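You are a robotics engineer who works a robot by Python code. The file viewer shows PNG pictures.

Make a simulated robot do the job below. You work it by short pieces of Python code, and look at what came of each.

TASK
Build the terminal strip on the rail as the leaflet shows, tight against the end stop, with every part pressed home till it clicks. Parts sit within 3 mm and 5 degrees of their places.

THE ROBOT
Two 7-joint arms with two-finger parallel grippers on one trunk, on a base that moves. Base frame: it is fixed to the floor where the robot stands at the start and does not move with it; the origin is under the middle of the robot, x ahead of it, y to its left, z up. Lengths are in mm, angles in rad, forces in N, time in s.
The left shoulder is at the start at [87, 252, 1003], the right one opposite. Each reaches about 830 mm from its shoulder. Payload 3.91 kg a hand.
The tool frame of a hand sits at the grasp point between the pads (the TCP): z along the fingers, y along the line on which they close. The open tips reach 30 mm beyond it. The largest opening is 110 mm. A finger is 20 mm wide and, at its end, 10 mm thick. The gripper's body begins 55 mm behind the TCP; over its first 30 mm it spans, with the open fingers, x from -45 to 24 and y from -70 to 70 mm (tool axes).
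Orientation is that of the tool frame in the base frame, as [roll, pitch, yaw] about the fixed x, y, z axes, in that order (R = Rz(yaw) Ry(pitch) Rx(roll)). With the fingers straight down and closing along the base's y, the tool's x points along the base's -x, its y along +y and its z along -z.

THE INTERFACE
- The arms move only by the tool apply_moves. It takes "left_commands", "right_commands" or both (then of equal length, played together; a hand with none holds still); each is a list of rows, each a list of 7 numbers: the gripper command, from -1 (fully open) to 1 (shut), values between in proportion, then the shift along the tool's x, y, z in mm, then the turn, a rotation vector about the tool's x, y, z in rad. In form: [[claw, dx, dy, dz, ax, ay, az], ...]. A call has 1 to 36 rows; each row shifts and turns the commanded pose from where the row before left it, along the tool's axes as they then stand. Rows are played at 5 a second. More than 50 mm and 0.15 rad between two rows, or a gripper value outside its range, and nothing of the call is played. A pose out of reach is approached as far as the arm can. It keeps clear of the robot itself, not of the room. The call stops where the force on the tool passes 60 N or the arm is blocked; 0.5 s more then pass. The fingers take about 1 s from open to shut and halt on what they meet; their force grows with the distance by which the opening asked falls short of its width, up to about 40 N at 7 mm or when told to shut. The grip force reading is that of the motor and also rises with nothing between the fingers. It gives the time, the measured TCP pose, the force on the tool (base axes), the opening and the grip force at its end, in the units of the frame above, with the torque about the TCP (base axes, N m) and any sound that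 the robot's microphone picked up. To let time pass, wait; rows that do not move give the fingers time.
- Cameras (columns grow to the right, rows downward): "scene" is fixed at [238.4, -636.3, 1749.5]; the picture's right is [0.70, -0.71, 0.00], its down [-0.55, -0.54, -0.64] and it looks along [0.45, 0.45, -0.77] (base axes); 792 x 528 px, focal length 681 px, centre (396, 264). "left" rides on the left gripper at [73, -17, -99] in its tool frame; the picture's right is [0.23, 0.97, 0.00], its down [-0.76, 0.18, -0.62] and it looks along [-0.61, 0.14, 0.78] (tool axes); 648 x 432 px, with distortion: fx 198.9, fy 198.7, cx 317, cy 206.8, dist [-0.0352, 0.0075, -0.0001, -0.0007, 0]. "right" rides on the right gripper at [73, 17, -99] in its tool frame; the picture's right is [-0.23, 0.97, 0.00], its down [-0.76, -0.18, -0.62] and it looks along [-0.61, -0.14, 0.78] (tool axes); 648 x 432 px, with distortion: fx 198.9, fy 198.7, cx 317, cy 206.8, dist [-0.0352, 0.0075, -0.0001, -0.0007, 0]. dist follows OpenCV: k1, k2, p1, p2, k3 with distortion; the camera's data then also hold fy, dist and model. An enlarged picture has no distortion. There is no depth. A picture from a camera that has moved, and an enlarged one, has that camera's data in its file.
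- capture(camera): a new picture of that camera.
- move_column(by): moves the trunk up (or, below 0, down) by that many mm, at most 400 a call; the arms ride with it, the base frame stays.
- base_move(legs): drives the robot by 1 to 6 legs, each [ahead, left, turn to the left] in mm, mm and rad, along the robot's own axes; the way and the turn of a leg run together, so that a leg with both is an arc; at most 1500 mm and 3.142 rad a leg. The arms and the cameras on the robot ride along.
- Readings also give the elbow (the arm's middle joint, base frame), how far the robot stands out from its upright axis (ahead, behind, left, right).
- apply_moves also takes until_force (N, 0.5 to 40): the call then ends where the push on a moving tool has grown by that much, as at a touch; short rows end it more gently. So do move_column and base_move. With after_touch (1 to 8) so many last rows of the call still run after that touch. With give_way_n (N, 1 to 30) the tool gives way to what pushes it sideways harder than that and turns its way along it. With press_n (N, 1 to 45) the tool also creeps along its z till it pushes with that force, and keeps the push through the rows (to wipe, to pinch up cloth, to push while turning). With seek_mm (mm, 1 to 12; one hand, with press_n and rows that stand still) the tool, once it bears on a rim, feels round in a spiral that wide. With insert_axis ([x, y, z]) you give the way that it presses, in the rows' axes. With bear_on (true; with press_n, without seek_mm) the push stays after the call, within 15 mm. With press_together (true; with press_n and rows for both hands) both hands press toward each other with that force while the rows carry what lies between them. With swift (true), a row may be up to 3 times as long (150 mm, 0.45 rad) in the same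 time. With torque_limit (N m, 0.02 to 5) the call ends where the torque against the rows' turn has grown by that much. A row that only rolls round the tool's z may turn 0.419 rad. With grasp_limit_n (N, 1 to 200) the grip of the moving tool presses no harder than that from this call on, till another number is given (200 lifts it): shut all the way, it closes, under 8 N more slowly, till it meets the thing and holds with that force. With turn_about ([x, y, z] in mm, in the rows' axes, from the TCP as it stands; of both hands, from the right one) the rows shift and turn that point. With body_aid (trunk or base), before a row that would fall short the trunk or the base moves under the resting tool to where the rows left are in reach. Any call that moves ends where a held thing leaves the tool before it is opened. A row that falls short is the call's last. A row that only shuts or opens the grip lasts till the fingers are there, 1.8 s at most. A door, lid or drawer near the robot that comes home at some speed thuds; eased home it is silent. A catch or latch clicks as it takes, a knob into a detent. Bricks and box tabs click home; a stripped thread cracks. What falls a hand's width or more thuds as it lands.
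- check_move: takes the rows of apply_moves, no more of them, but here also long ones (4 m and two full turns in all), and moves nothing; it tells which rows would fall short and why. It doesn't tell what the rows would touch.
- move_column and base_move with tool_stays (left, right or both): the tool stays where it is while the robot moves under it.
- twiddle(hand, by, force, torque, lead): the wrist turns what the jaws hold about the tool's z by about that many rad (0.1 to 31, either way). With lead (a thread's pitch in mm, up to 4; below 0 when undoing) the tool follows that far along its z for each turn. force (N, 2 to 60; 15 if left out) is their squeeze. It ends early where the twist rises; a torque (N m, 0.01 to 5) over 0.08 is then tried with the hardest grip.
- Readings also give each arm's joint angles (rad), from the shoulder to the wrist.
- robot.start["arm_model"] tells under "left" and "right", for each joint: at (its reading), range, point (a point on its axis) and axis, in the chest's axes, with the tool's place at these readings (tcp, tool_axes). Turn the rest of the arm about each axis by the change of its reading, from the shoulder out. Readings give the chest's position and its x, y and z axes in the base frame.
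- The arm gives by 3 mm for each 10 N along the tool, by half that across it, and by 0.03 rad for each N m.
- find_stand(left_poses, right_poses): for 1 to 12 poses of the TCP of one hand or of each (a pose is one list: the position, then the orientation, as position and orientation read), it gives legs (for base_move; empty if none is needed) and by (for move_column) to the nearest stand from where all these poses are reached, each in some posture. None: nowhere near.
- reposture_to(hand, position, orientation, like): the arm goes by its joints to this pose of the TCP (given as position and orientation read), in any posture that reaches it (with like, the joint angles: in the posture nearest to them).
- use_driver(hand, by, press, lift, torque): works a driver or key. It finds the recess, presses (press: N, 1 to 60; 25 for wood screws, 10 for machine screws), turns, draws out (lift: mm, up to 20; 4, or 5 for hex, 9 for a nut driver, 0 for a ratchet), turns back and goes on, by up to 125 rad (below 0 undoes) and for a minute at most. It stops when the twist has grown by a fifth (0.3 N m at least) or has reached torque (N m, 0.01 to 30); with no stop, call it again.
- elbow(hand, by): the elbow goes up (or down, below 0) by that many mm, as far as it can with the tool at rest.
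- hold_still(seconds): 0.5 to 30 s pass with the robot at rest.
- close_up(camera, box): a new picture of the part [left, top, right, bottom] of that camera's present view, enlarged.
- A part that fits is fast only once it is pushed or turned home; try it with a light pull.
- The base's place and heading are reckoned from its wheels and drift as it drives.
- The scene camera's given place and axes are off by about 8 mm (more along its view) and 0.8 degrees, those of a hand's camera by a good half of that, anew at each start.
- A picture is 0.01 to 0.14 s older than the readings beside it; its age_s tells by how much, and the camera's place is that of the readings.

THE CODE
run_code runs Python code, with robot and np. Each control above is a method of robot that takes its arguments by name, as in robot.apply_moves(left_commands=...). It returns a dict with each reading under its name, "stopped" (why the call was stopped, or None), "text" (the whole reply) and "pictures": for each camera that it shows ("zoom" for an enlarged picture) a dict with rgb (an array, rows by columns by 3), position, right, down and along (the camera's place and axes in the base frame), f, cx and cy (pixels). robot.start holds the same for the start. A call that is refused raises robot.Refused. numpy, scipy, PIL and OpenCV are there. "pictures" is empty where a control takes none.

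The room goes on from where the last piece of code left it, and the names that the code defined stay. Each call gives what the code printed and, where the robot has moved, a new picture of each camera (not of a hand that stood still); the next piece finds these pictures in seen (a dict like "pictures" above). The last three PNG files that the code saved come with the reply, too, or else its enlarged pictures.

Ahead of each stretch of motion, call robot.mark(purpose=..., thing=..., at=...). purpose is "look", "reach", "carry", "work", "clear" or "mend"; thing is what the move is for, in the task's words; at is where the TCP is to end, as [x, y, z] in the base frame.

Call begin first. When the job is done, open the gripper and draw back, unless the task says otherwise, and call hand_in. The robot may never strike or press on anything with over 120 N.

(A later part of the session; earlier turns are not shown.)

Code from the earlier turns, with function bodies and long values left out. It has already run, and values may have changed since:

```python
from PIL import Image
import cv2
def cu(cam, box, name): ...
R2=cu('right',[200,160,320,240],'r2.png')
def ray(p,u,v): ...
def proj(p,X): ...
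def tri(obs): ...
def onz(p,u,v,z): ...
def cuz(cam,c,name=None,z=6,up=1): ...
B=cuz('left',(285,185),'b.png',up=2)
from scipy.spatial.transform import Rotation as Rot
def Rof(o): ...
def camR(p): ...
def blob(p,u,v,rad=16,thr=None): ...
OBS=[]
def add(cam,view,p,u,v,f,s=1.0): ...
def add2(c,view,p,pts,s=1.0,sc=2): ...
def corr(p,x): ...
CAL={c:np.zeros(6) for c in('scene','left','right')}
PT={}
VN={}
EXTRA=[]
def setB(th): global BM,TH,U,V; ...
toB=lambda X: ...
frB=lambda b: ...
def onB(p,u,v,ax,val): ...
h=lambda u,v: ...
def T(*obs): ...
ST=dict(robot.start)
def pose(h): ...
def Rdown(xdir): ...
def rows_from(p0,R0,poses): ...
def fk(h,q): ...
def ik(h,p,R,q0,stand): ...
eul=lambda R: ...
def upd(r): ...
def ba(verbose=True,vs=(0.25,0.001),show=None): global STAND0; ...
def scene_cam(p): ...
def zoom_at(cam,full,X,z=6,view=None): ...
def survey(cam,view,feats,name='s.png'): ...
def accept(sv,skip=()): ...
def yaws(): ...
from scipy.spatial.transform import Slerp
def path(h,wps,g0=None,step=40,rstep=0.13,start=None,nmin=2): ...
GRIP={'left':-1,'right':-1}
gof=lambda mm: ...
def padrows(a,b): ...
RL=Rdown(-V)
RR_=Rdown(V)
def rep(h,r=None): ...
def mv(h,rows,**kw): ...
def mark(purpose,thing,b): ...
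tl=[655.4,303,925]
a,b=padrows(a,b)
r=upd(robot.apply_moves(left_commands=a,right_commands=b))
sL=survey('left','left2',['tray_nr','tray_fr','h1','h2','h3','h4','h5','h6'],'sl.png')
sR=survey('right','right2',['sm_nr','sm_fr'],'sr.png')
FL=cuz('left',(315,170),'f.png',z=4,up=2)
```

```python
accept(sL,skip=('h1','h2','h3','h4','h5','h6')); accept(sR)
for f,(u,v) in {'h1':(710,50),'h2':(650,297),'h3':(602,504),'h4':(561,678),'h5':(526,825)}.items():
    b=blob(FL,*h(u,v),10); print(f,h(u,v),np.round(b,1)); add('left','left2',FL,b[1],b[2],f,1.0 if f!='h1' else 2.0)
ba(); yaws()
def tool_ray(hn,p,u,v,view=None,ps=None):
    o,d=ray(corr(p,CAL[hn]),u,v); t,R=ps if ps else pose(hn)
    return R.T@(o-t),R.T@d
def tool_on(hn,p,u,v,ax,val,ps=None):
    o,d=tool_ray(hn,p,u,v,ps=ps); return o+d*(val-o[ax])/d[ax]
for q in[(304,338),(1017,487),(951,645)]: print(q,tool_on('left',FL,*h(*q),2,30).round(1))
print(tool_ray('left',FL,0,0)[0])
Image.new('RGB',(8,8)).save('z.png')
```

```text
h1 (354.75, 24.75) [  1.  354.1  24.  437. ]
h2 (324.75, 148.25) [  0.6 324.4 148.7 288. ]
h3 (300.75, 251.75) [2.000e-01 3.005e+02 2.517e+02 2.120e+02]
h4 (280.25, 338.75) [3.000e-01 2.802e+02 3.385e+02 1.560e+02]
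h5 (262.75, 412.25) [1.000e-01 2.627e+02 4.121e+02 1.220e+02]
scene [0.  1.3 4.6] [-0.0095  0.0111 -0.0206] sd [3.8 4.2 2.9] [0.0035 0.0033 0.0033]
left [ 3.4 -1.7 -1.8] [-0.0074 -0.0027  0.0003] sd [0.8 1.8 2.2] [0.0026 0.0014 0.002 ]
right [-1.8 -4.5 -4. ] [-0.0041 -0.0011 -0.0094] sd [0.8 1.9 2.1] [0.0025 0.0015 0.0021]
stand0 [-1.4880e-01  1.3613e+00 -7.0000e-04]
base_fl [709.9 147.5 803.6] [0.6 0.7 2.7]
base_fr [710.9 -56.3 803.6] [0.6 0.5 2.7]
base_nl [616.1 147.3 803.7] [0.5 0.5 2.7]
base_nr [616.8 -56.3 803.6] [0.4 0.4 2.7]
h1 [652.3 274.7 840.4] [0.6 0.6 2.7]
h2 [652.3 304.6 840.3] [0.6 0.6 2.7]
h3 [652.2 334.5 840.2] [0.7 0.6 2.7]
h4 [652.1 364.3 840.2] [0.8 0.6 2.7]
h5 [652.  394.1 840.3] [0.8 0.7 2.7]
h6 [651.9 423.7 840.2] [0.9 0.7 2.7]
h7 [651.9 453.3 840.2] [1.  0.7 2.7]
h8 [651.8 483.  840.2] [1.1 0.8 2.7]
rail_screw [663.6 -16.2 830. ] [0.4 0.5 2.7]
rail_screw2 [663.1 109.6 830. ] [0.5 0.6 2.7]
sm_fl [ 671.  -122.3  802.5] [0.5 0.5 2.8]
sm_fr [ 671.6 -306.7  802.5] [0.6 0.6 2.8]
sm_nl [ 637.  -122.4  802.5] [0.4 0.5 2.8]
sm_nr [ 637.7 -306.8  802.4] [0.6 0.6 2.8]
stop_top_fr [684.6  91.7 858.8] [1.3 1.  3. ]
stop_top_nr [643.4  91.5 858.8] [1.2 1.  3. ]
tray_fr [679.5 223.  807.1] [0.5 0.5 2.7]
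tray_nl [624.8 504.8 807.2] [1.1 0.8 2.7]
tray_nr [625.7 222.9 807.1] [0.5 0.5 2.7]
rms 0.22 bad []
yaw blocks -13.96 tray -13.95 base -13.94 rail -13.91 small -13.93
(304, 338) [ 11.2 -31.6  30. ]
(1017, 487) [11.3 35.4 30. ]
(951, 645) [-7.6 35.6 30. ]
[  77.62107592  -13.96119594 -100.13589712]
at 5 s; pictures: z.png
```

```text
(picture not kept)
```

```python
FA=cuz('left',(258,175),'fa.png',z=6,up=2); FB=cuz('left',(368,195),'fb.png',z=6,up=2)
```

```text
at 5 s; pictures: fa.png, fb.png
```

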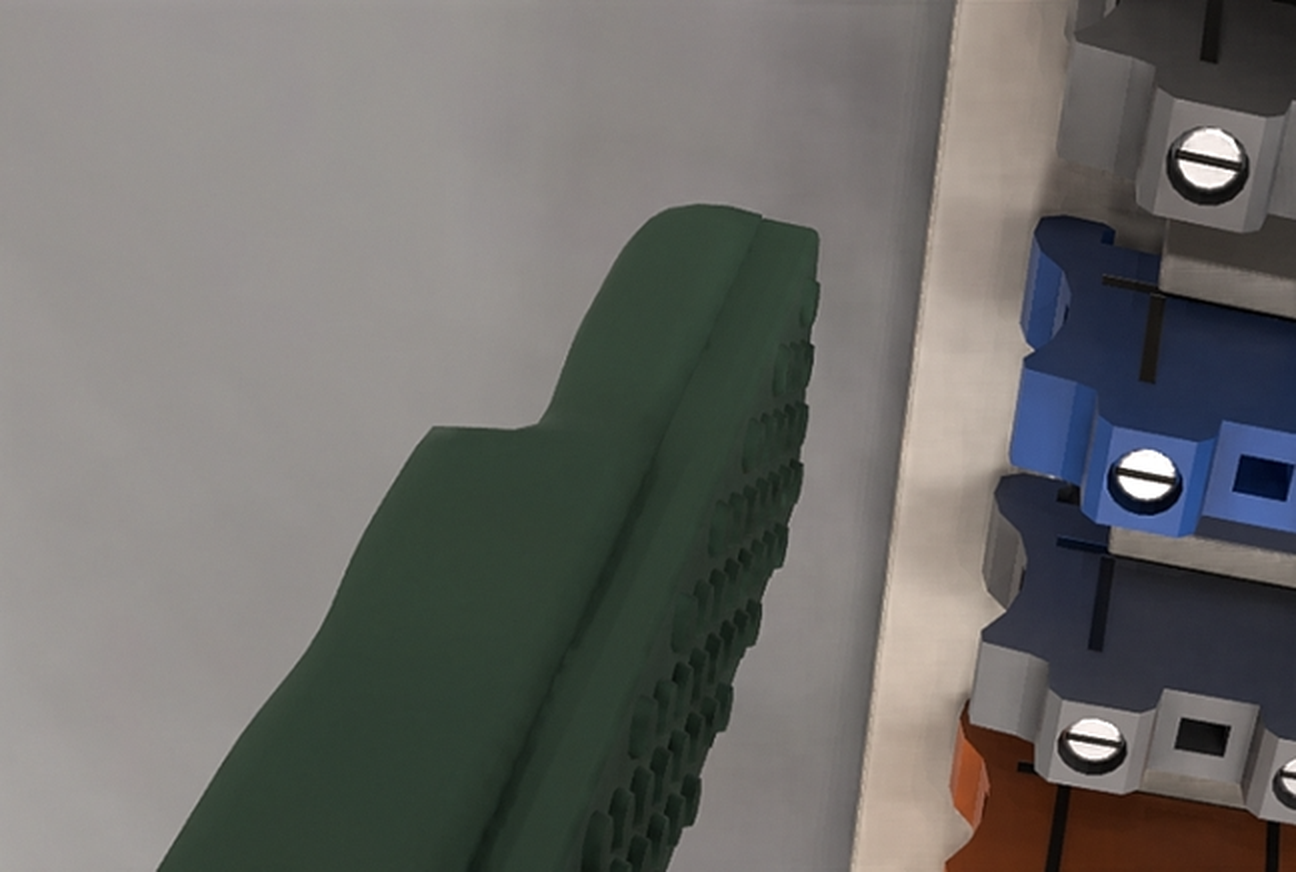

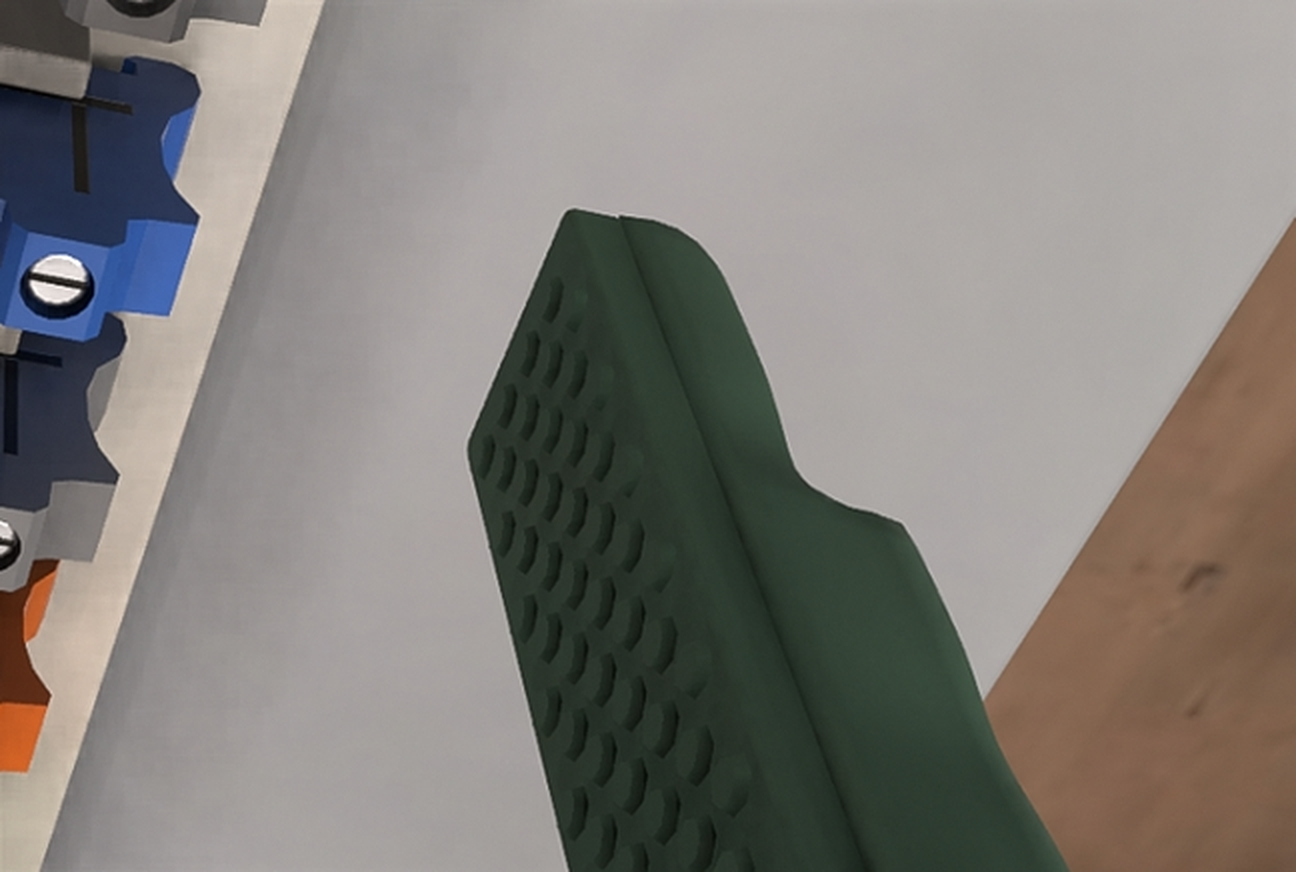

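```python
FR=cuz('right',(320,180),'fr.png',z=6,up=2)
FS=cuz('right',(316,100),'fs.png',z=3,up=2)
FLf=cuz('right',(528,160),'fl.png',z=3,up=2)
PSL2=pose('left'); PSR2=pose('right')
def tipfn(hn,pts,ps):
    k={'left':1,'right':2}[hn]
    def fn(D,cc,ret=False):
        Q=[]
        for p,u,v in pts:
            o,d=ray(corr(p,cc[k]),u,v); t,R=ps; o=R.T@(o-t); d=R.T@d; Q.append(o+d*(30-o[2])/d[2])
        if ret: return np.round(Q,1)
        # Q0: +x corner of one finger, Q1: +x corner of the other, Q2: -x corner of the other
        return [(Q[0][1]+Q[1][1])/0.5,(Q[1][0]+Q[2][0])/0.6,(Q[0][0]-Q[1][0])/0.3,(Q[1][1]-Q[2][1])/0.3]
    return fn
tipL=tipfn('left',[(FA,*h(820,229)),(FB,*h(568,208)),(FB,*h(466,449))],PSL2)
print(tipL(None,[CAL[c] for c in('scene','left','right')],True))
```

```text
[[ 11.3 -31.4  30. ]
 [ 11.6  35.5  30. ]
 [ -7.6  35.5  30. ]]
at 5 s; pictures: fr.png, fs.png, fl.png
```

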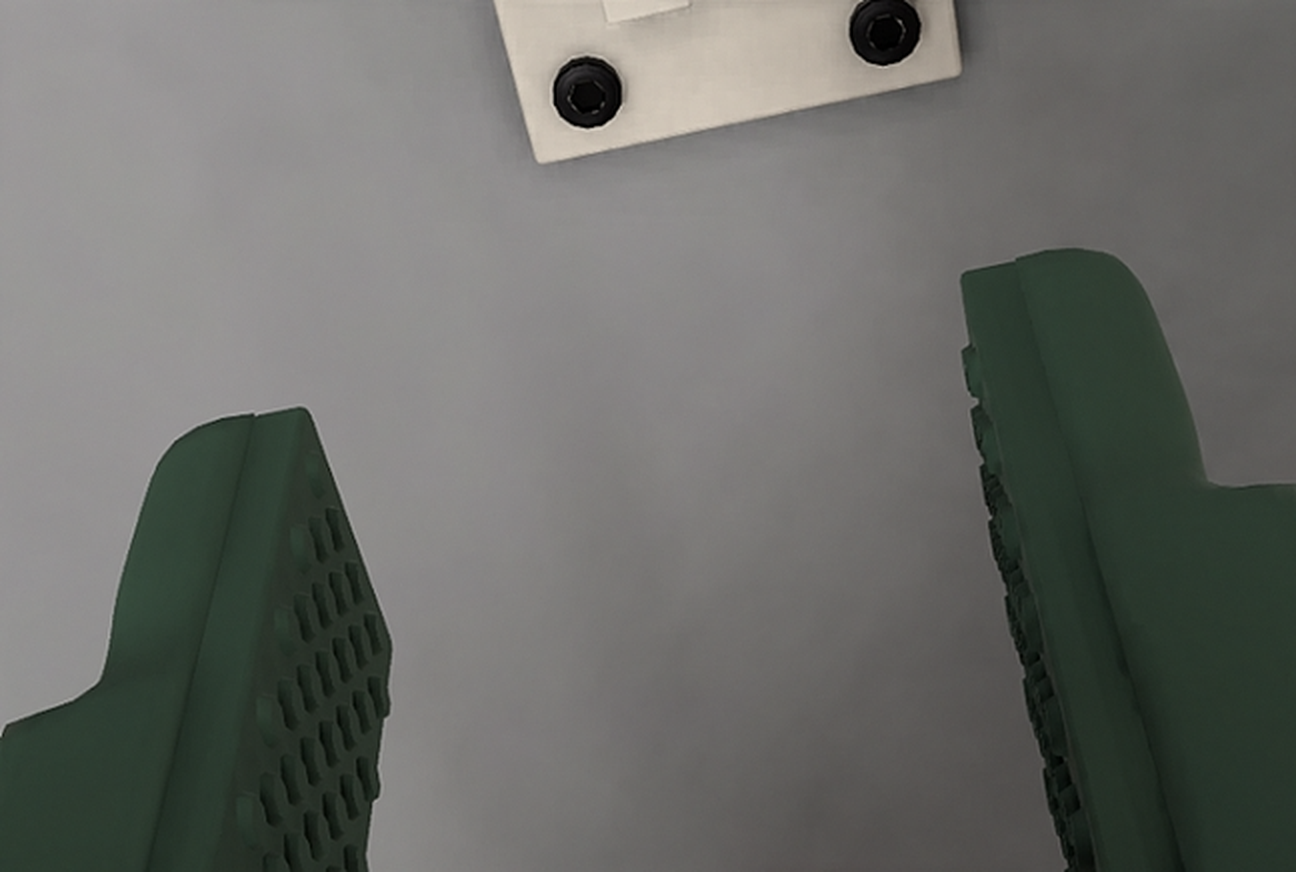

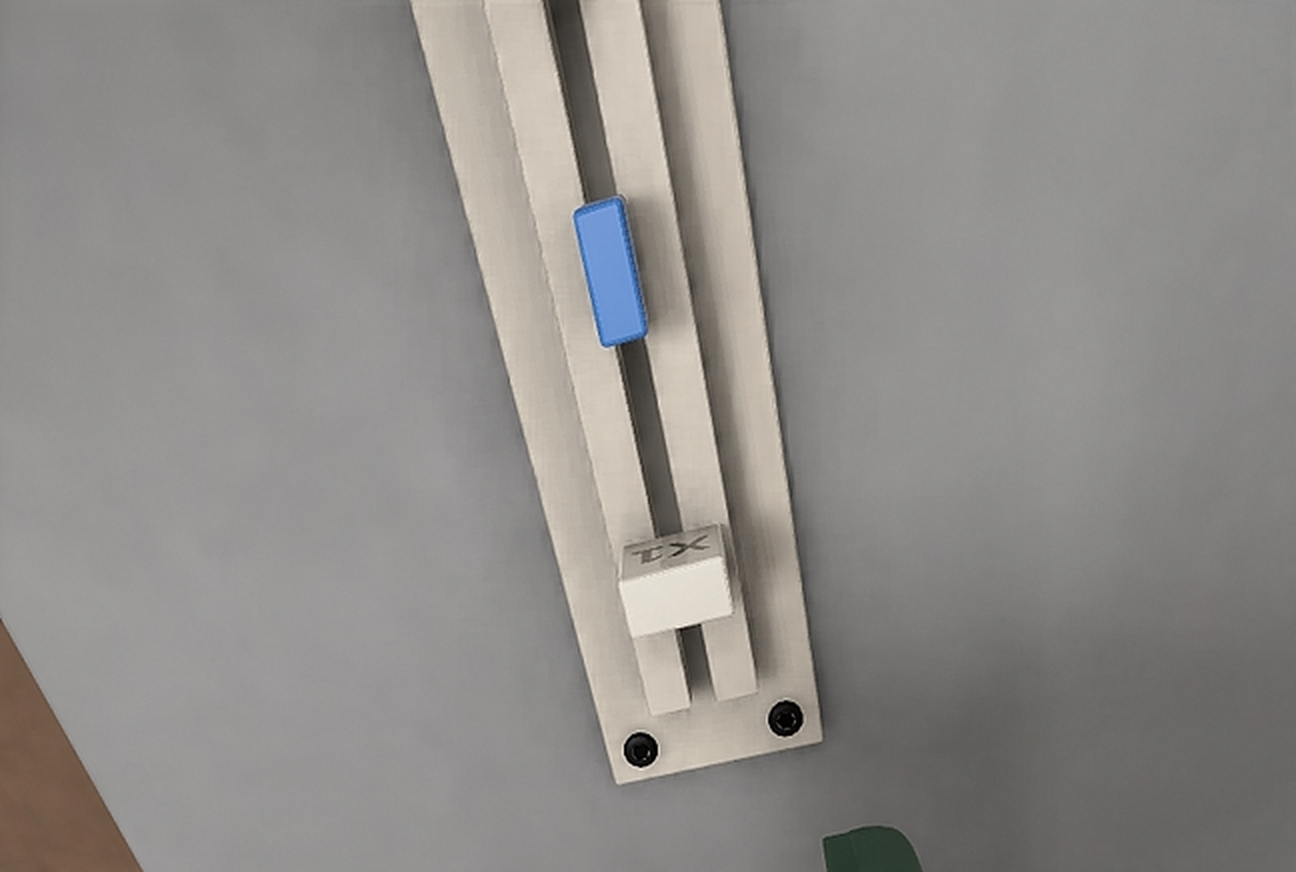

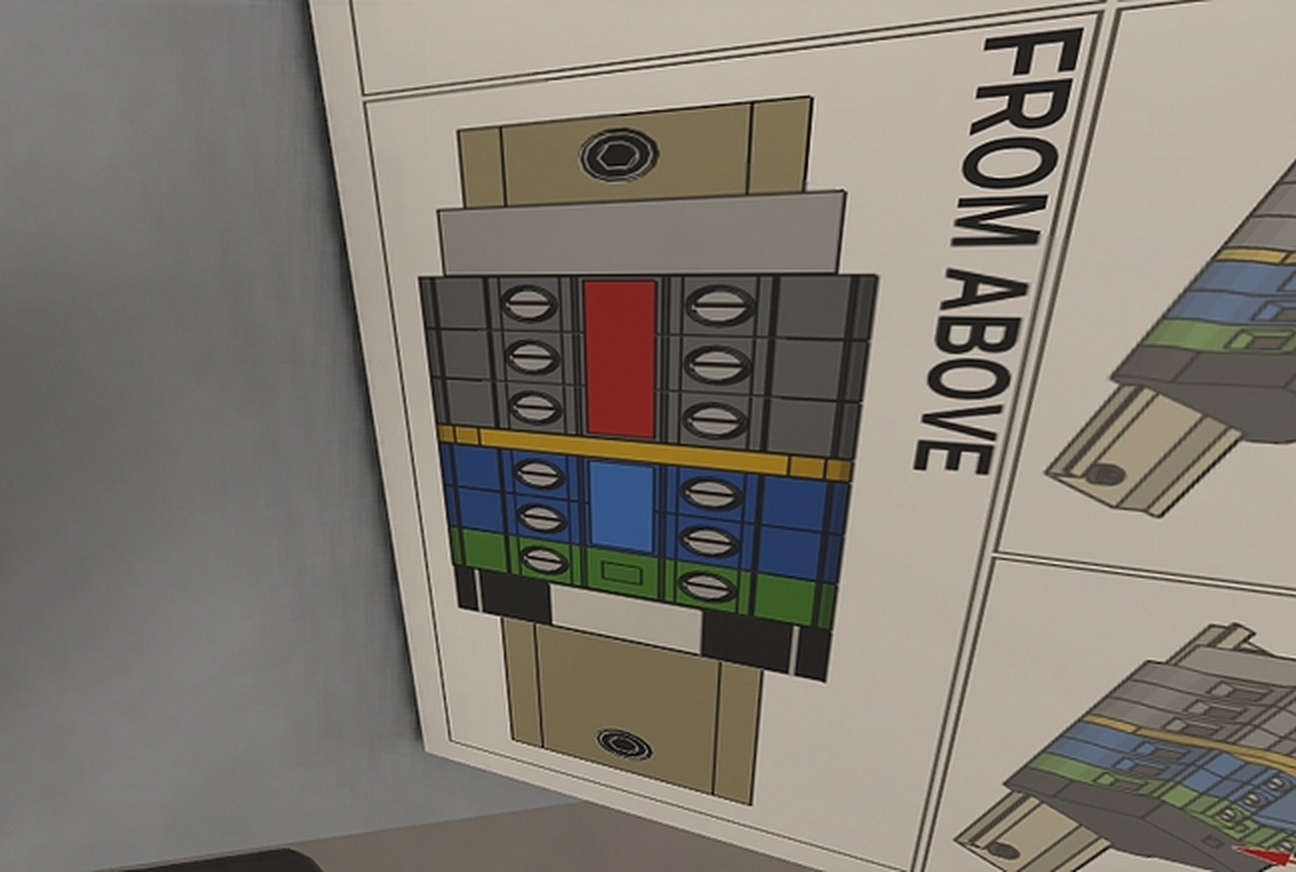

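```python
tipR=tipfn('right',[(FR,*h(960,274)),(FR,*h(307,406)),(FR,*h(393,646))],PSR2)
cc=lambda:[CAL[c] for c in('scene','left','right')]
print(tipR(None,cc(),True))
EXTRA+= [tipL,tipR]
ba(); yaws(); print(tipL(None,cc(),True),tipR(None,cc(),True))
src=np.float32([(457,130),(812,96),(752,804),(512,739)]); dst=np.float32([(-17.5,0),(17.5,0),(17.5,-1),(-17.5,-1)])
Hm=cv2.getPerspectiveTransform(src,dst); hp=lambda *q: cv2.perspectiveTransform(np.float32([q]),Hm)[0]
s=hp((618,155),(624,745)); Ls=np.linalg.norm(PT['rail_screw2']-PT['rail_screw']); sc=Ls/(s[0,1]-s[1,1]); print('screw dist',Ls,'rail len',sc)
for n,q in dict(stop_back=(846,190),stop_face=(839,274),g1=(878,275),g12=(870,340),g23=(862,401),g3y=(855,460),yb=(852,481),bb=(845,534),bg=(839,584),gk=(833,629),kend=(826,682),g1L=(419,277),kendL=(459,607),red_a=(583,280),red_b=(654,438),blu_a=(590,460),blu_b=(653,553),mk_a=(551,584),mk_b=(702,657),blk=(793,675),hole_a=(601,560),hole_b=(641,587),tower=(767,338),recess=(669,338)).items():
    x=hp(q)[0]; print(n,round(float(x[0]),1),round(float((x[1]-s[0,1])*sc),1))
Image.new('RGB',(8,8)).save('z.png')
```

```text
[[ 10.3  21.8  30. ]
 [ 10.1 -18.7  30. ]
 [ -8.7 -18.5  30. ]]
scene [1.2 6.4 4.7] [-0.0048  0.0114 -0.0149] sd [3.8 3.6 2.2] [0.0032 0.0033 0.0027]
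left [ 1.1 -1.  -5.5] [-0.0124 -0.0024  0.0052] sd [0.4 0.4 0.9] [0.002  0.0013 0.0012]
right [-3.4 -3.6 -5.2] [-0.0052 -0.0004 -0.0041] sd [0.3 0.4 0.7] [0.002  0.0014 0.0012]
stand0 [-0.1166  1.5175 -0.0022]
base_fl [711.3 146.5 806.4] [0.6 0.5 1.2]
base_fr [710.8 -57.  806.4] [0.5 0.4 1.2]
base_nl [617.2 146.8 806.4] [0.4 0.4 1.2]
base_nr [616.9 -56.8 806.3] [0.4 0.3 1.2]
h1 [654.  274.2 843.4] [0.4 0.5 1.1]
h2 [654.1 304.2 843.3] [0.4 0.5 1.1]
h3 [654.1 334.2 843.3] [0.5 0.5 1.1]
h4 [654.2 364.2 843.3] [0.5 0.5 1.1]
h5 [654.2 394.1 843.3] [0.5 0.6 1.1]
h6 [654.3 424.  843.3] [0.6 0.6 1.1]
h7 [654.4 453.8 843.3] [0.7 0.7 1.1]
h8 [654.5 483.7 843.3] [0.7 0.7 1.1]
rail_screw [663.8 -17.  832.7] [0.4 0.3 1.2]
rail_screw2 [664.  108.7 832.7] [0.5 0.5 1.2]
sm_fl [ 670.9 -122.9  804.9] [0.4 0.4 1.3]
sm_fr [ 670.6 -306.6  804.8] [0.4 0.6 1.3]
sm_nl [ 636.9 -122.8  804.9] [0.4 0.4 1.3]
sm_nr [ 636.8 -306.6  804.7] [0.5 0.5 1.3]
stop_top_fr [685.4  90.8 861.4] [1.2 0.9 1.8]
stop_top_nr [644.2  90.7 861.5] [1.2 0.9 1.8]
tray_fr [681.  222.4 810.1] [0.4 0.4 1.1]
tray_nl [627.5 505.8 810.2] [0.7 0.7 1.1]
tray_nr [627.1 222.4 810.1] [0.4 0.4 1.1]
rms 0.24 bad []
yaw blocks -14.24 tray -14.22 base -14.21 rail -14.21 small -14.18
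[[ 10.1 -34.1  30. ]
 [ 10.   34.7  30. ]
 [ -9.8  34.7  30. ]] [[  9.5  20.6  30. ]
 [  9.5 -20.5  30. ]
 [ -9.5 -20.4  30. ]]
screw dist 125.7216757927273 rail len 139.17800011630106
stop_back 21.0 -7.0
stop_face 21.2 -19.2
g1 24.5 -19.3
g12 24.5 -29.3
g23 24.5 -39.4
g3y 24.5 -49.8
yb 24.5 -53.7
bb 24.5 -63.9
bg 24.5 -74.2
gk 24.5 -84.1
kend 24.5 -96.5
g1L -24.3 -19.3
kendL -24.1 -96.0
red_a -4.0 -20.0
red_b 3.9 -48.9
blu_a -3.7 -54.6
blu_b 3.9 -73.5
mk_a -9.6 -85.0
mk_b 10.2 -96.4
blk 20.9 -96.4
hole_a -2.7 -77.0
hole_b 2.4 -81.9
tower 15.2 -29.5
recess 5.4 -29.9
at 5 s; pictures: z.png
```

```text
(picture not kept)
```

```python
s0=robot.start
PSL0=(np.array(s0['left_position']),Rof(s0['left_orientation'])); PSR0=(np.array(s0['right_position']),Rof(s0['right_orientation']))
for z in(26,28,30):
    a=tool_on('left',B,*h(114,29),2,z,PSL0); b=tool_on('left',FA,*h(820,229),2,z,PSL2); a2=tool_on('left',B,*h(120,312),2,z,PSL0)
    print(z,'L',a.round(1),a2.round(1),b.round(1),'shift',(b-a)[1].round(2),'want 21.85')
    a=tool_on('right',R2,266,143.5,2,z,PSR0); a2=tool_on('right',R2,320.5,244,2,z,PSR0); b=tool_on('right',FR,*h(307,406),2,z,PSR2)
    print(z,'R',a.round(1),a2.round(1),b.round(1),'shift',(b-a)[1].round(2),'want 35.05')
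for nm,p,ps in(('L0',B,PSL0),('L2',FA,PSL2),('R0',R2,PSR0),('R2',FR,PSR2)):
    print(nm,(ps[1].T@(p['position']-ps[0])).round(2),Rot.from_matrix(ps[1].T@camR(p)).as_rotvec().round(4))
print({k:v.round(4) for k,v in VN.items()})
```

```text
26 L [ 16.  -54.8  26. ] [ -2.5 -54.7  26. ] [ 12.1 -33.6  26. ] shift 21.17 want 21.85
26 R [ 12.6 -53.1  26. ] [ -6.  -52.9  26. ] [ 11.7 -19.4  26. ] shift 33.71 want 35.05
28 L [ 15.  -55.4  28. ] [ -3.8 -55.3  28. ] [ 11.1 -33.9  28. ] shift 21.5 want 21.85
28 R [ 11.5 -54.2  28. ] [ -7.3 -54.   28. ] [ 10.6 -19.9  28. ] shift 34.24 want 35.05
30 L [ 13.9 -56.   30. ] [ -5.1 -55.9  30. ] [ 10.1 -34.1  30. ] shift 21.83 want 21.85
30 R [ 10.5 -55.2  30. ] [ -8.7 -55.1  30. ] [  9.5 -20.5  30. ] shift 34.78 want 35.05
L0 [ 76.56 -17.35 -96.41] [-0.5682 -0.45    1.2844]
L2 [ 74.41 -16.69 -99.79] [-0.5685 -0.4513  1.2868]
R0 [ 73.67  17.98 -98.96] [-0.4767 -0.6016  1.7266]
R2 [ 72.71  17.19 -97.54] [-0.4803 -0.6026  1.7221]
{'left0': array([ 8.940e-02,  1.387e-01, -2.120e-02, -6.000e-04, -1.000e-04,
       -5.000e-04]), 'right0': array([-0.1272,  0.0455, -0.1216, -0.0004, -0.0007, -0.0005]), 'left1': array([ 7.800e-03,  1.031e-01, -4.800e-02, -5.000e-04,  1.000e-04,
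        8.000e-04]), 'right1': array([ 1.777e-01, -3.890e-02,  1.106e-01,  1.000e-04,  9.000e-04,
        4.000e-04]), 'left2': array([ 0.1714, -0.2933,  0.0476,  0.001 ,  0.0006,  0.    ]), 'right2': array([-0.0117, -0.0341, -0.0135,  0.0002, -0.0001,  0.    ])}
at 5 s; pictures: none, as the robot has not moved
```

```python
PS={'left0':PSL0,'right0':PSR0,'left2':PSL2,'right2':PSR2,
 'left1':(np.array([656.4,55.0,1176.7]),Rof([-3.139,0.0,2.895])),'right1':(np.array([517.4,-235.6,1101.2]),Rof([3.141,-0.002,2.894]))}
seenv=set()
for o in OBS:
    if o[0]=='scene': continue
    key=(o[1],tuple(o[2]['position']))
    if key in seenv: continue
    seenv.add(key); ps=PS[o[1]]; p=o[2]
    print(o[1],p['position'],(ps[1].T@(p['position']-ps[0])).round(2),Rot.from_matrix(ps[1].T@camR(p)).as_rotvec().round(4))
for i in range(2):
    r=robot.capture(camera='left'); print(r['text'], r['pictures']['left']['position'], [k for k in r])
Image.new('RGB',(8,8)).save('z.png')
```

```text
right0 [ 327.1 -144.1 1200.4] [ 73.67  17.98 -98.96] [-0.4767 -0.6016  1.7266]
left0 [ 386.9  137.2 1272.8] [ 76.56 -17.35 -96.41] [-0.5682 -0.45    1.2844]
left1 [ 578.8   56.4 1273.6] [ 75.59 -17.84 -96.85] [-0.568  -0.4512  1.2857]
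right1 [ 450.8 -202.2 1200.9] [ 72.95  16.12 -99.54] [-0.4792 -0.6039  1.7227]
left2 [ 707.2   58.8 1023.6] [ 74.41 -16.69 -99.79] [-0.5685 -0.4513  1.2868]
right2 [ 595.1 -364.1 1058.4] [ 72.71  17.19 -97.54] [-0.4803 -0.6026  1.7221]
taken [ 707.2   58.8 1023.6] ['stopped', 'text', 'taken', 'pictures']
taken [ 707.2   58.8 1023.6] ['stopped', 'text', 'taken', 'pictures']
at 5 s; pictures: z.png
```

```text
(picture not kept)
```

```python
MP={'left':np.array([73,-17,-99.]),'right':np.array([73,17,-99.])}
MR={'left':Rot.from_rotvec([-0.5683,-0.451,1.2857]).as_matrix(),'right':Rot.from_rotvec([-0.4787,-0.6027,1.7238]).as_matrix()}
print(MR['left'].T.round(3)); print(MR['right'].T.round(3))
def cam_tool(hn,p):
    R=camR(p)@MR[hn].T; return np.array(p['position'])-R@MP[hn],R
import copy
OBS_keep=list(OBS); base_extra=EXTRA[:1]
# hypothesis A: picture poses are right
EXTRA[:]=base_extra+[tipfn('left',[(FA,*h(820,229)),(FB,*h(568,208)),(FB,*h(466,449))],cam_tool('left',FA)),tipfn('right',[(FR,*h(960,274)),(FR,*h(307,406)),(FR,*h(393,646))],cam_tool('right',FR))]
EX_A=list(EXTRA)
ba(show=['h2','rail_screw','rail_screw2'],vs=(1.0,0.001)); print({k:v[:3].round(2).tolist() for k,v in VN.items()}); print(EXTRA[1](None,cc(),True),EXTRA[2](None,cc(),True))
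# hypothesis B: TCP readings are right
def rep_pose(p,hn,ps):
    q=dict(p); q['position']=ps[0]+ps[1]@MP[hn]; return q
OBS[:]=[o if o[0]=='scene' else (o[0],o[1],rep_pose(o[2],o[0],PS[o[1]]))+o[3:] for o in OBS_keep]
EXTRA[:]=base_extra+[tipfn('left',[(rep_pose(p,'left',PSL2),u,v) for p,u,v in[(FA,*h(820,229)),(FB,*h(568,208)),(FB,*h(466,449))]],PSL2),tipfn('right',[(rep_pose(p,'right',PSR2),u,v) for p,u,v in[(FR,*h(960,274)),(FR,*h(307,406)),(FR,*h(393,646))]],PSR2)]
ba(show=['h2','rail_screw','rail_screw2'],vs=(1.0,0.001)); print({k:v[:3].round(2).tolist() for k,v in VN.items()}); print(EXTRA[1](None,cc(),True),EXTRA[2](None,cc(),True))
OBS[:]=OBS_keep; EXTRA[:]=EX_A
```

```text
[[ 0.229  0.974  0.001]
 [-0.761  0.179 -0.624]
 [-0.608  0.142  0.781]]
[[-0.227  0.974 -0.   ]
 [-0.761 -0.178 -0.623]
 [-0.607 -0.141  0.782]]
scene [1.8 4.7 6.3] [-0.0082  0.0106 -0.0152] sd [3.9 3.9 3. ] [0.0035 0.0034 0.003 ]
left [ 1.4 -1.1 -2. ] [-0.0066 -0.0025  0.0045] sd [0.4 0.5 1.5] [0.0027 0.002  0.0016]
right [-2.7 -3.6 -3.1] [-0.0007 -0.0019 -0.0064] sd [0.4 0.5 1.4] [0.0028 0.0019 0.0017]
stand0 [-0.3153  1.2551 -0.0018]
h2 [653.6 304.4 839.5] [0.9 0.9 1.8]
rail_screw [663.6 -16.9 829.5] [0.7 0.7 1.9]
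rail_screw2 [663.6 108.8 829.5] [0.8 0.7 1.9]
rms 0.17 bad []
{'left0': [0.27, 0.86, -0.39], 'right0': [-0.47, 0.18, -0.5], 'left1': [0.15, 0.33, 0.05], 'right1': [0.58, -0.2, 0.37], 'left2': [0.51, -1.36, 0.19], 'right2': [-0.24, -0.16, -0.1]}
[[  9.5 -33.3  30. ]
 [  9.6  33.4  30. ]
 [ -9.6  33.4  30. ]] [[  9.5  20.4  30. ]
 [  9.4 -20.4  30. ]
 [ -9.5 -20.3  30. ]]
scene [3.  4.9 4.1] [-0.0075  0.0113 -0.0137] sd [4.  3.9 3. ] [0.0035 0.0034 0.003 ]
left [ 1.3 -0.7 -2.4] [-0.003  -0.002   0.0066] sd [0.4 0.5 1.5] [0.0026 0.002  0.0016]
right [-2.8 -3.7 -4.1] [-0.0017 -0.0024 -0.005 ] sd [0.4 0.5 1.4] [0.0028 0.0019 0.0017]
stand0 [ 0.9174  0.2725 -0.0022]
h2 [654.4 306.  839.3] [0.9 0.8 1.8]
rail_screw [663.9 -16.5 829.4] [0.7 0.6 1.8]
rail_screw2 [664.1 109.6 829.4] [0.7 0.7 1.8]
rms 0.18 bad []
{'left0': [0.16, 0.12, -0.4], 'right0': [-0.02, 0.3, -0.23], 'left1': [0.44, -0.57, 0.33], 'right1': [0.14, 0.28, -0.0], 'left2': [-0.08, -0.49, -0.24], 'right2': [-0.05, -0.11, 0.03]}
[[  9.8 -33.4  30. ]
 [  9.6  33.5  30. ]
 [ -9.5  33.4  30. ]] [[  9.5  20.6  30. ]
 [  9.5 -20.5  30. ]
 [ -9.6 -20.5  30. ]]
at 5 s; pictures: none, as the robot has not moved
```

```python
def avg_pose(p,hn,ps):
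    q=dict(p); q['position']=0.4*np.array(p['position'])+0.6*(ps[0]+ps[1]@MP[hn]); return q
OBS[:]=[o if o[0]=='scene' else (o[0],o[1],avg_pose(o[2],o[0],PS[o[1]]))+o[3:] for o in OBS_keep]
def gapfn(fn,op): return lambda D,c:[(abs(np.diff(np.array(fnq(fn,c))[:2,1])[0])-op-0.8)/0.4]
def tipfn2(hn,pts,op):
    k={'left':1,'right':2}[hn]; t,R=cam_tool(hn,pts[0][0])
    def fn(D,c,ret=False):
        Q=[]
        for p,u,v in pts:
            o,d=ray(corr(p,c[k]),u,v); o=R.T@(o-t); d=R.T@d; Q.append(o+d*(30-o[2])/d[2])
        if ret: return np.round(Q,1)
        return [(Q[0][1]+Q[1][1])/0.2,(Q[1][0]+Q[2][0])/0.3,(Q[0][0]-Q[1][0])/0.2,(Q[1][1]-Q[2][1])/0.2,(abs(Q[0][1]-Q[1][1])-op-0.8)/0.4]
    return fn
EXTRA[:]=base_extra+[tipfn2('left',[(FA,*h(820,229)),(FB,*h(568,208)),(FB,*h(466,449))],66.1),tipfn2('right',[(FR,*h(960,274)),(FR,*h(307,406)),(FR,*h(393,646))],40.0)]
VS=(0.7,0.001)
ba(vs=VS); yaws()
def true_tool(hn,view):
    p=[o[2] for o in OBS if o[1]==view][0]
    return cam_tool(hn,corr(p,VN[view]))
t,R=true_tool('left','left2'); BIAS={'left':toB(t-PSL2[0])}; print('true',toB(t).round(1),'bias',BIAS['left'].round(1),(BM.T@Rot.from_matrix(R@RL.T).as_rotvec()).round(4))
t,R=true_tool('right','right2'); BIAS['right']=toB(t-PSR2[0]); print(BIAS)
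Image.new('RGB',(8,8)).save('z.png')
g=toB(PT['h2'])+[0,-5.5,13.5]; print('target',g)
mark('reach','grey terminal block',g)
r=mv('left',path('left',[(frB(g-BIAS['left']),RL,gof(66))],step=22))
```

```text
scene [2.6 4.9 5. ] [-0.0075  0.0111 -0.0143] sd [3.9 3.7 2.6] [0.0033 0.0033 0.0028]
left [ 1.3 -0.8 -2.5] [-0.0049 -0.002   0.0058] sd [0.3 0.3 0.7] [0.0021 0.0017 0.0013]
right [-2.7 -3.7 -3.7] [-0.0017 -0.0019 -0.0055] sd [0.3 0.4 0.8] [0.0023 0.0016 0.0013]
stand0 [ 0.5339  0.768  -0.0021]
base_fl [711.  147.2 803.4] [0.7 0.6 1.2]
base_fr [710.7 -56.9 803.4] [0.7 0.6 1.2]
base_nl [616.9 147.3 803.5] [0.6 0.6 1.2]
base_nr [616.7 -56.6 803.4] [0.5 0.5 1.2]
h1 [654.1 275.2 839.8] [0.6 0.6 1.1]
h2 [654.2 305.4 839.6] [0.6 0.7 1.1]
h3 [654.2 335.4 839.6] [0.7 0.7 1.1]
h4 [654.3 365.3 839.6] [0.7 0.8 1.1]
h5 [654.2 395.3 839.6] [0.7 0.8 1.1]
h6 [654.3 425.3 839.6] [0.8 0.9 1.2]
h7 [654.4 455.2 839.6] [0.9 1.  1.2]
h8 [654.5 485.1 839.6] [0.9 1.1 1.2]
rail_screw [663.9 -16.7 829.6] [0.5 0.5 1.2]
rail_screw2 [664.  109.3 829.6] [0.6 0.6 1.2]
sm_fl [ 670.7 -122.8  802.1] [0.6 0.6 1.3]
sm_fr [ 670.6 -307.   802.1] [0.7 0.9 1.3]
sm_nl [ 636.7 -122.8  802.2] [0.5 0.6 1.3]
sm_nr [ 636.6 -307.   802.1] [0.7 0.8 1.3]
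stop_top_fr [685.4  91.2 858.5] [1.3 1.  1.8]
stop_top_nr [644.2  91.2 858.5] [1.2 1.  1.8]
tray_fr [681.  223.3 806.5] [0.6 0.5 1.1]
tray_nl [627.3 507.1 806.5] [0.9 1.1 1.2]
tray_nr [627.  223.3 806.5] [0.6 0.5 1.1]
rms 0.17 bad []
yaw blocks -14.23 tray -14.19 base -14.19 rail -14.2 small -14.18
true [654.6 302.7 923.6] bias [-0.  -1.2 -0.1] [-0.002   0.0029 -0.0026]
{'left': array([-0.028295  , -1.20513479, -0.09580718]), 'right': array([ 0.17155486,  0.00689699, -0.61935961])}
target [654.1785672  299.86954368 853.12348404]
left B [655.  300.2 854.8] rot err(u,v,z) [ 0.003  -0.0076  0.0004] F(u,v,z) [-0.   0.1  0.3] M [-0.01  0.02  0.02] open 66.2 grip 0.1 t 6.8
  > left joints allow a turn about the tool's z of: [2.443, -3.665]
at 7 s; pictures: scene, left, z.png
```

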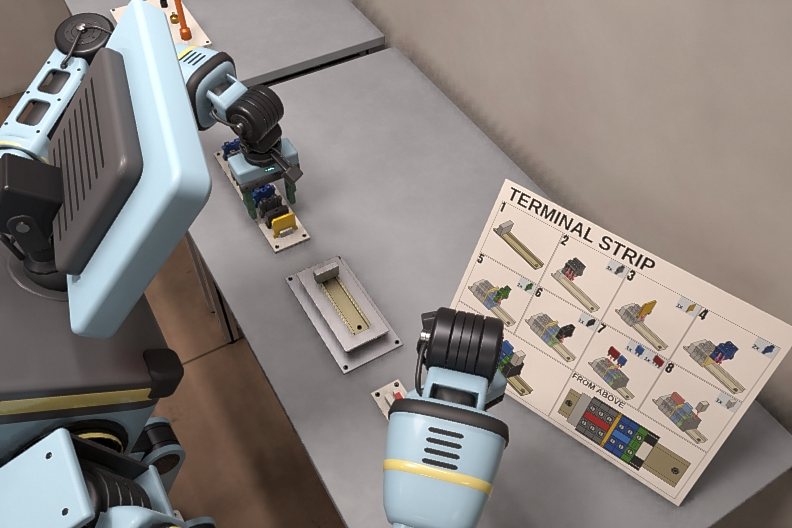

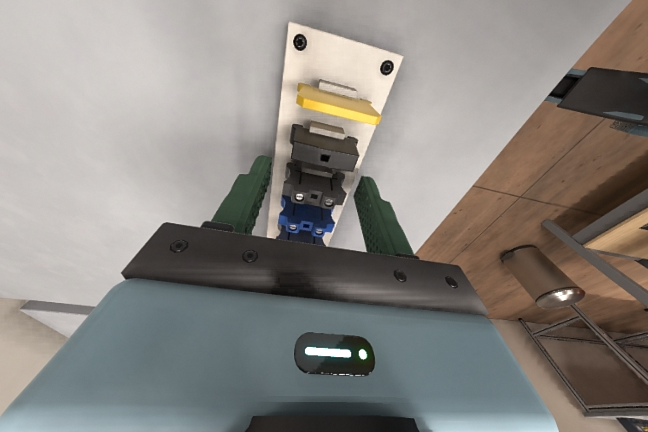

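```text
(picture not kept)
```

```python
NV=[2]
def look(hn,feats,name='s.png'):
    NV[0]+=1; view=hn+str(NV[0]); PS[view]=pose(hn)
    return survey(hn,view,feats,name)
def take(sv,skip=(),refit=True,show=()):
    hn,view,found=sv
    for f,(p,u,v) in found.items():
        if f not in skip: add(hn,view,avg_pose(p,hn,PS[view]),u,v,f,1.5)
    ba(vs=VS,verbose=False)
    t,R=true_tool(hn,view); Rn=RL if hn=='left' else RR_
    BIAS[hn]=toB(t-PS[view][0])
    print(view,'true',toB(t).round(1),'bias to reading',BIAS[hn].round(1),'rot',(BM.T@Rot.from_matrix(R@Rn.T).as_rotvec()).round(4))
    for f in show: print('  ',f,toB(PT[f]).round(1),'in tool',(R.T@(PT[f]-t)).round(1))
    return t,R
sv=look('left',['tray_nr','tray_fr','h1','h2','h3'])
G1=cuz('left',(315,185),'g.png',z=4,up=2)
print(toB(cam_tool('left',G1)[0]).round(1))
```

```text
[654.2 300.4 852.8]
at 7 s; pictures: s.png, g.png
```

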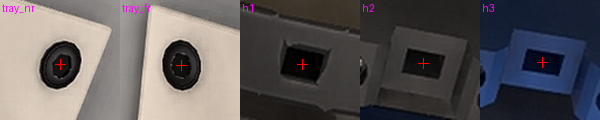

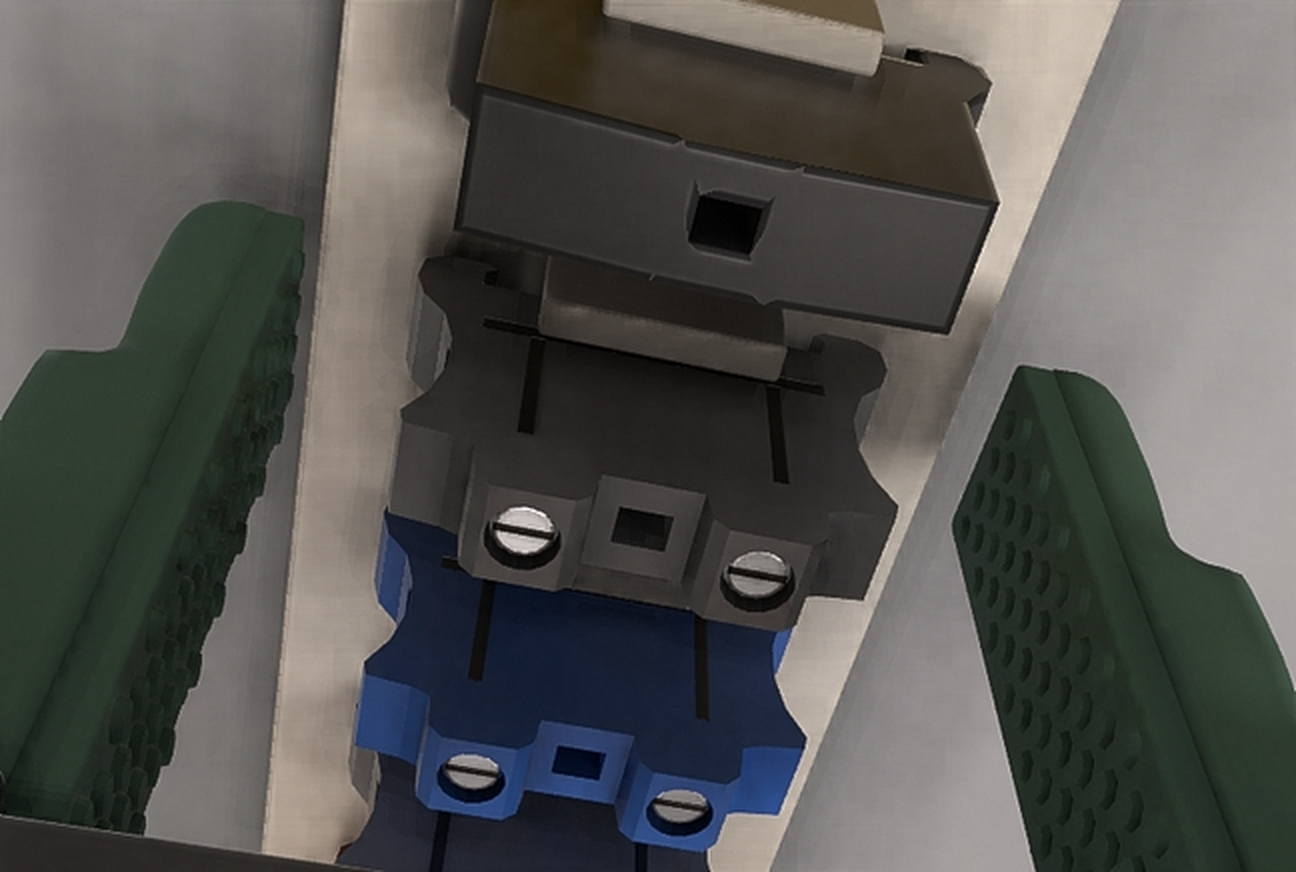

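```python
t,R=take(sv,show=['h2','h1','rail_screw','rail_screw2'])
print(CAL)
for n,q in dict(earA=(401,411),earA2=(387,511),earB=(896,511),earB2=(863,599)).items():
    X=onz(corr(avg_pose(G1,'left',PS[sv[1]]),CAL['left']+VN[sv[1]]),*h(*q),PT['h2'][2]-1.0); print(n,toB(X).round(1),(R.T@(X-t)).round(1))
```

```text
rms 0.17 bad []
left3 true [654.6 300.  853.7] bias to reading [-0.4 -0.2 -1.1] rot [ 0.0022 -0.0082 -0.0023]
   h2 [654.3 305.4 839.9] in tool [-5.4  0.4 13.8]
   h1 [654.2 275.3 840.1] in tool [24.7  0.4 13.5]
   rail_screw [664.  -16.6 829.9] in tool [316.6  -9.9  23.2]
   rail_screw2 [664.2 109.4 829.9] in tool [190.7  -9.8  23.5]
{'scene': array([ 2.36714888,  4.95839236,  4.79875052, -0.00731792,  0.01129194,
       -0.01424665]), 'left': array([ 1.35176869e+00, -9.38540238e-01, -2.56558488e+00, -5.47483226e-03,
       -2.29379981e-03,  5.91110267e-03]), 'right': array([-2.68738654e+00, -3.68641737e+00, -3.80675476e+00, -2.10990392e-03,
       -1.96754275e-03, -5.16643846e-03])}
earA [676.8 298.7 838.9] [  1.3 -22.   14.9]
earA2 [676.8 309.4 838.9] [ -9.4 -22.   15. ]
earB [632.4 299.2 838.9] [ 0.9 22.3 14.6]
earB2 [632.3 309.4 838.9] [-9.3 22.5 14.6]
at 7 s; pictures: none, as the robot has not moved
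```

```python
setB(np.radians(-14.2)); RL=Rdown(-V); RR_=Rdown(V)
CMD={'left':(t.copy(),Rot.from_rotvec(BM@[0.002,-0.0026,0.0]).as_matrix()@RL)}
def advance(p,R,rows):
    for w in rows:
        p=p+R@np.array(w[1:4]); R=R@Rot.from_rotvec(w[4:7]).as_matrix()
    return p,R
def mv(hn,rows,**kw):
    r=upd(robot.apply_moves(**{hn+'_commands':rows},**kw)); GRIP[hn]=rows[-1][0]
    CMD[hn]=advance(*CMD[hn],rows); rep(hn,r); return r
def rep(hn,r=None):
    p,R=pose(hn); Rn=RL if hn=='left' else RR_
    e=BM.T@Rot.from_matrix(R@Rn.T).as_rotvec()
    print(hn,'B',toB(p).round(1),'rot',e.round(4),'F(u,v,z)',toB(ST[hn+'_ft_force']).round(1),'M',toB(ST[hn+'_moment']).round(2),'open',ST[hn+'_opening'],'grip',ST[hn+'_grip_force'],'t',ST['clock'])
    if r is not None:
        if r['stopped']: print('  stopped:',r['stopped'])
        for l in r['text'].split('\n'):
            if not l.startswith(('left_','right_','clock','trunk','robot x','stands','chest','at ')) and 'joints allow' not in l: print('  >',l)
def go(hn,bs,g=None,step=40,R=None,**kw):
    Rn=R if R is not None else (RL if hn=='left' else RR_)
    gs=g if isinstance(g,(list,tuple)) else [GRIP[hn] if g is None else g]*len(bs)
    return mv(hn,path(hn,[(frB(b),Rn,gg) for b,gg in zip(bs,gs)],step=step,start=CMD[hn]),**kw)
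mark('reach','grey terminal block',toB(t))
r=mv('left',[[1,0,0,0,0,0,0]])
print(ST['left_opening'])
if 35<ST['left_opening']<52:
    b0=toB(t); tgt=[664.1,77.5,893]
    mark('carry','grey terminal block',tgt)
    r=go('left',[b0+[0,0,48],b0+[1,-18,68],[664,110,925],[664.1,82,918],tgt],step=32)
```

```text
left B [654.6 301.  854.6] rot [ 0.004  -0.0056  0.0016] F(u,v,z) [ 0.5 -0.9  0.3] M [0.02 0.   0.01] open 40.4 grip 39.9 t 7.8
40.4
left B [664.4  78.5 893.8] rot [-0.002  -0.0046  0.0006] F(u,v,z) [-0.1 -0.8 -0.9] M [ 0.04 -0.04  0.01] open 40.4 grip 39.9 t 10.5
at 10 s; pictures: scene, left
```

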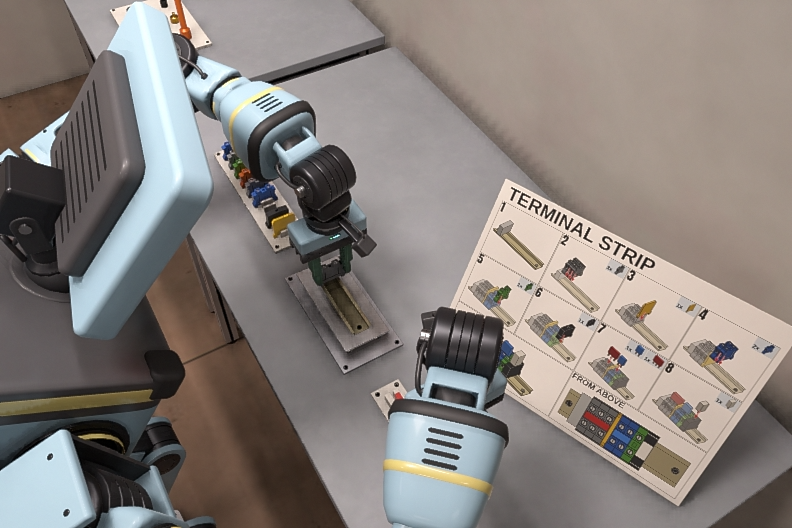

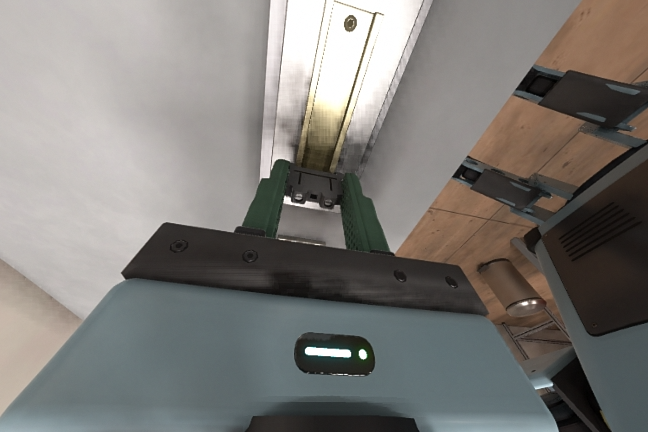

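```python
sv=look('left',['rail_screw','base_nl','base_fl'])
G2=cuz('left',(317,175),'g.png',z=5,up=2)
G3=cuz('scene',(335,280),'g3.png',z=6,up=2)
```

```text
at 10 s; pictures: s.png, g.png, g3.png
```

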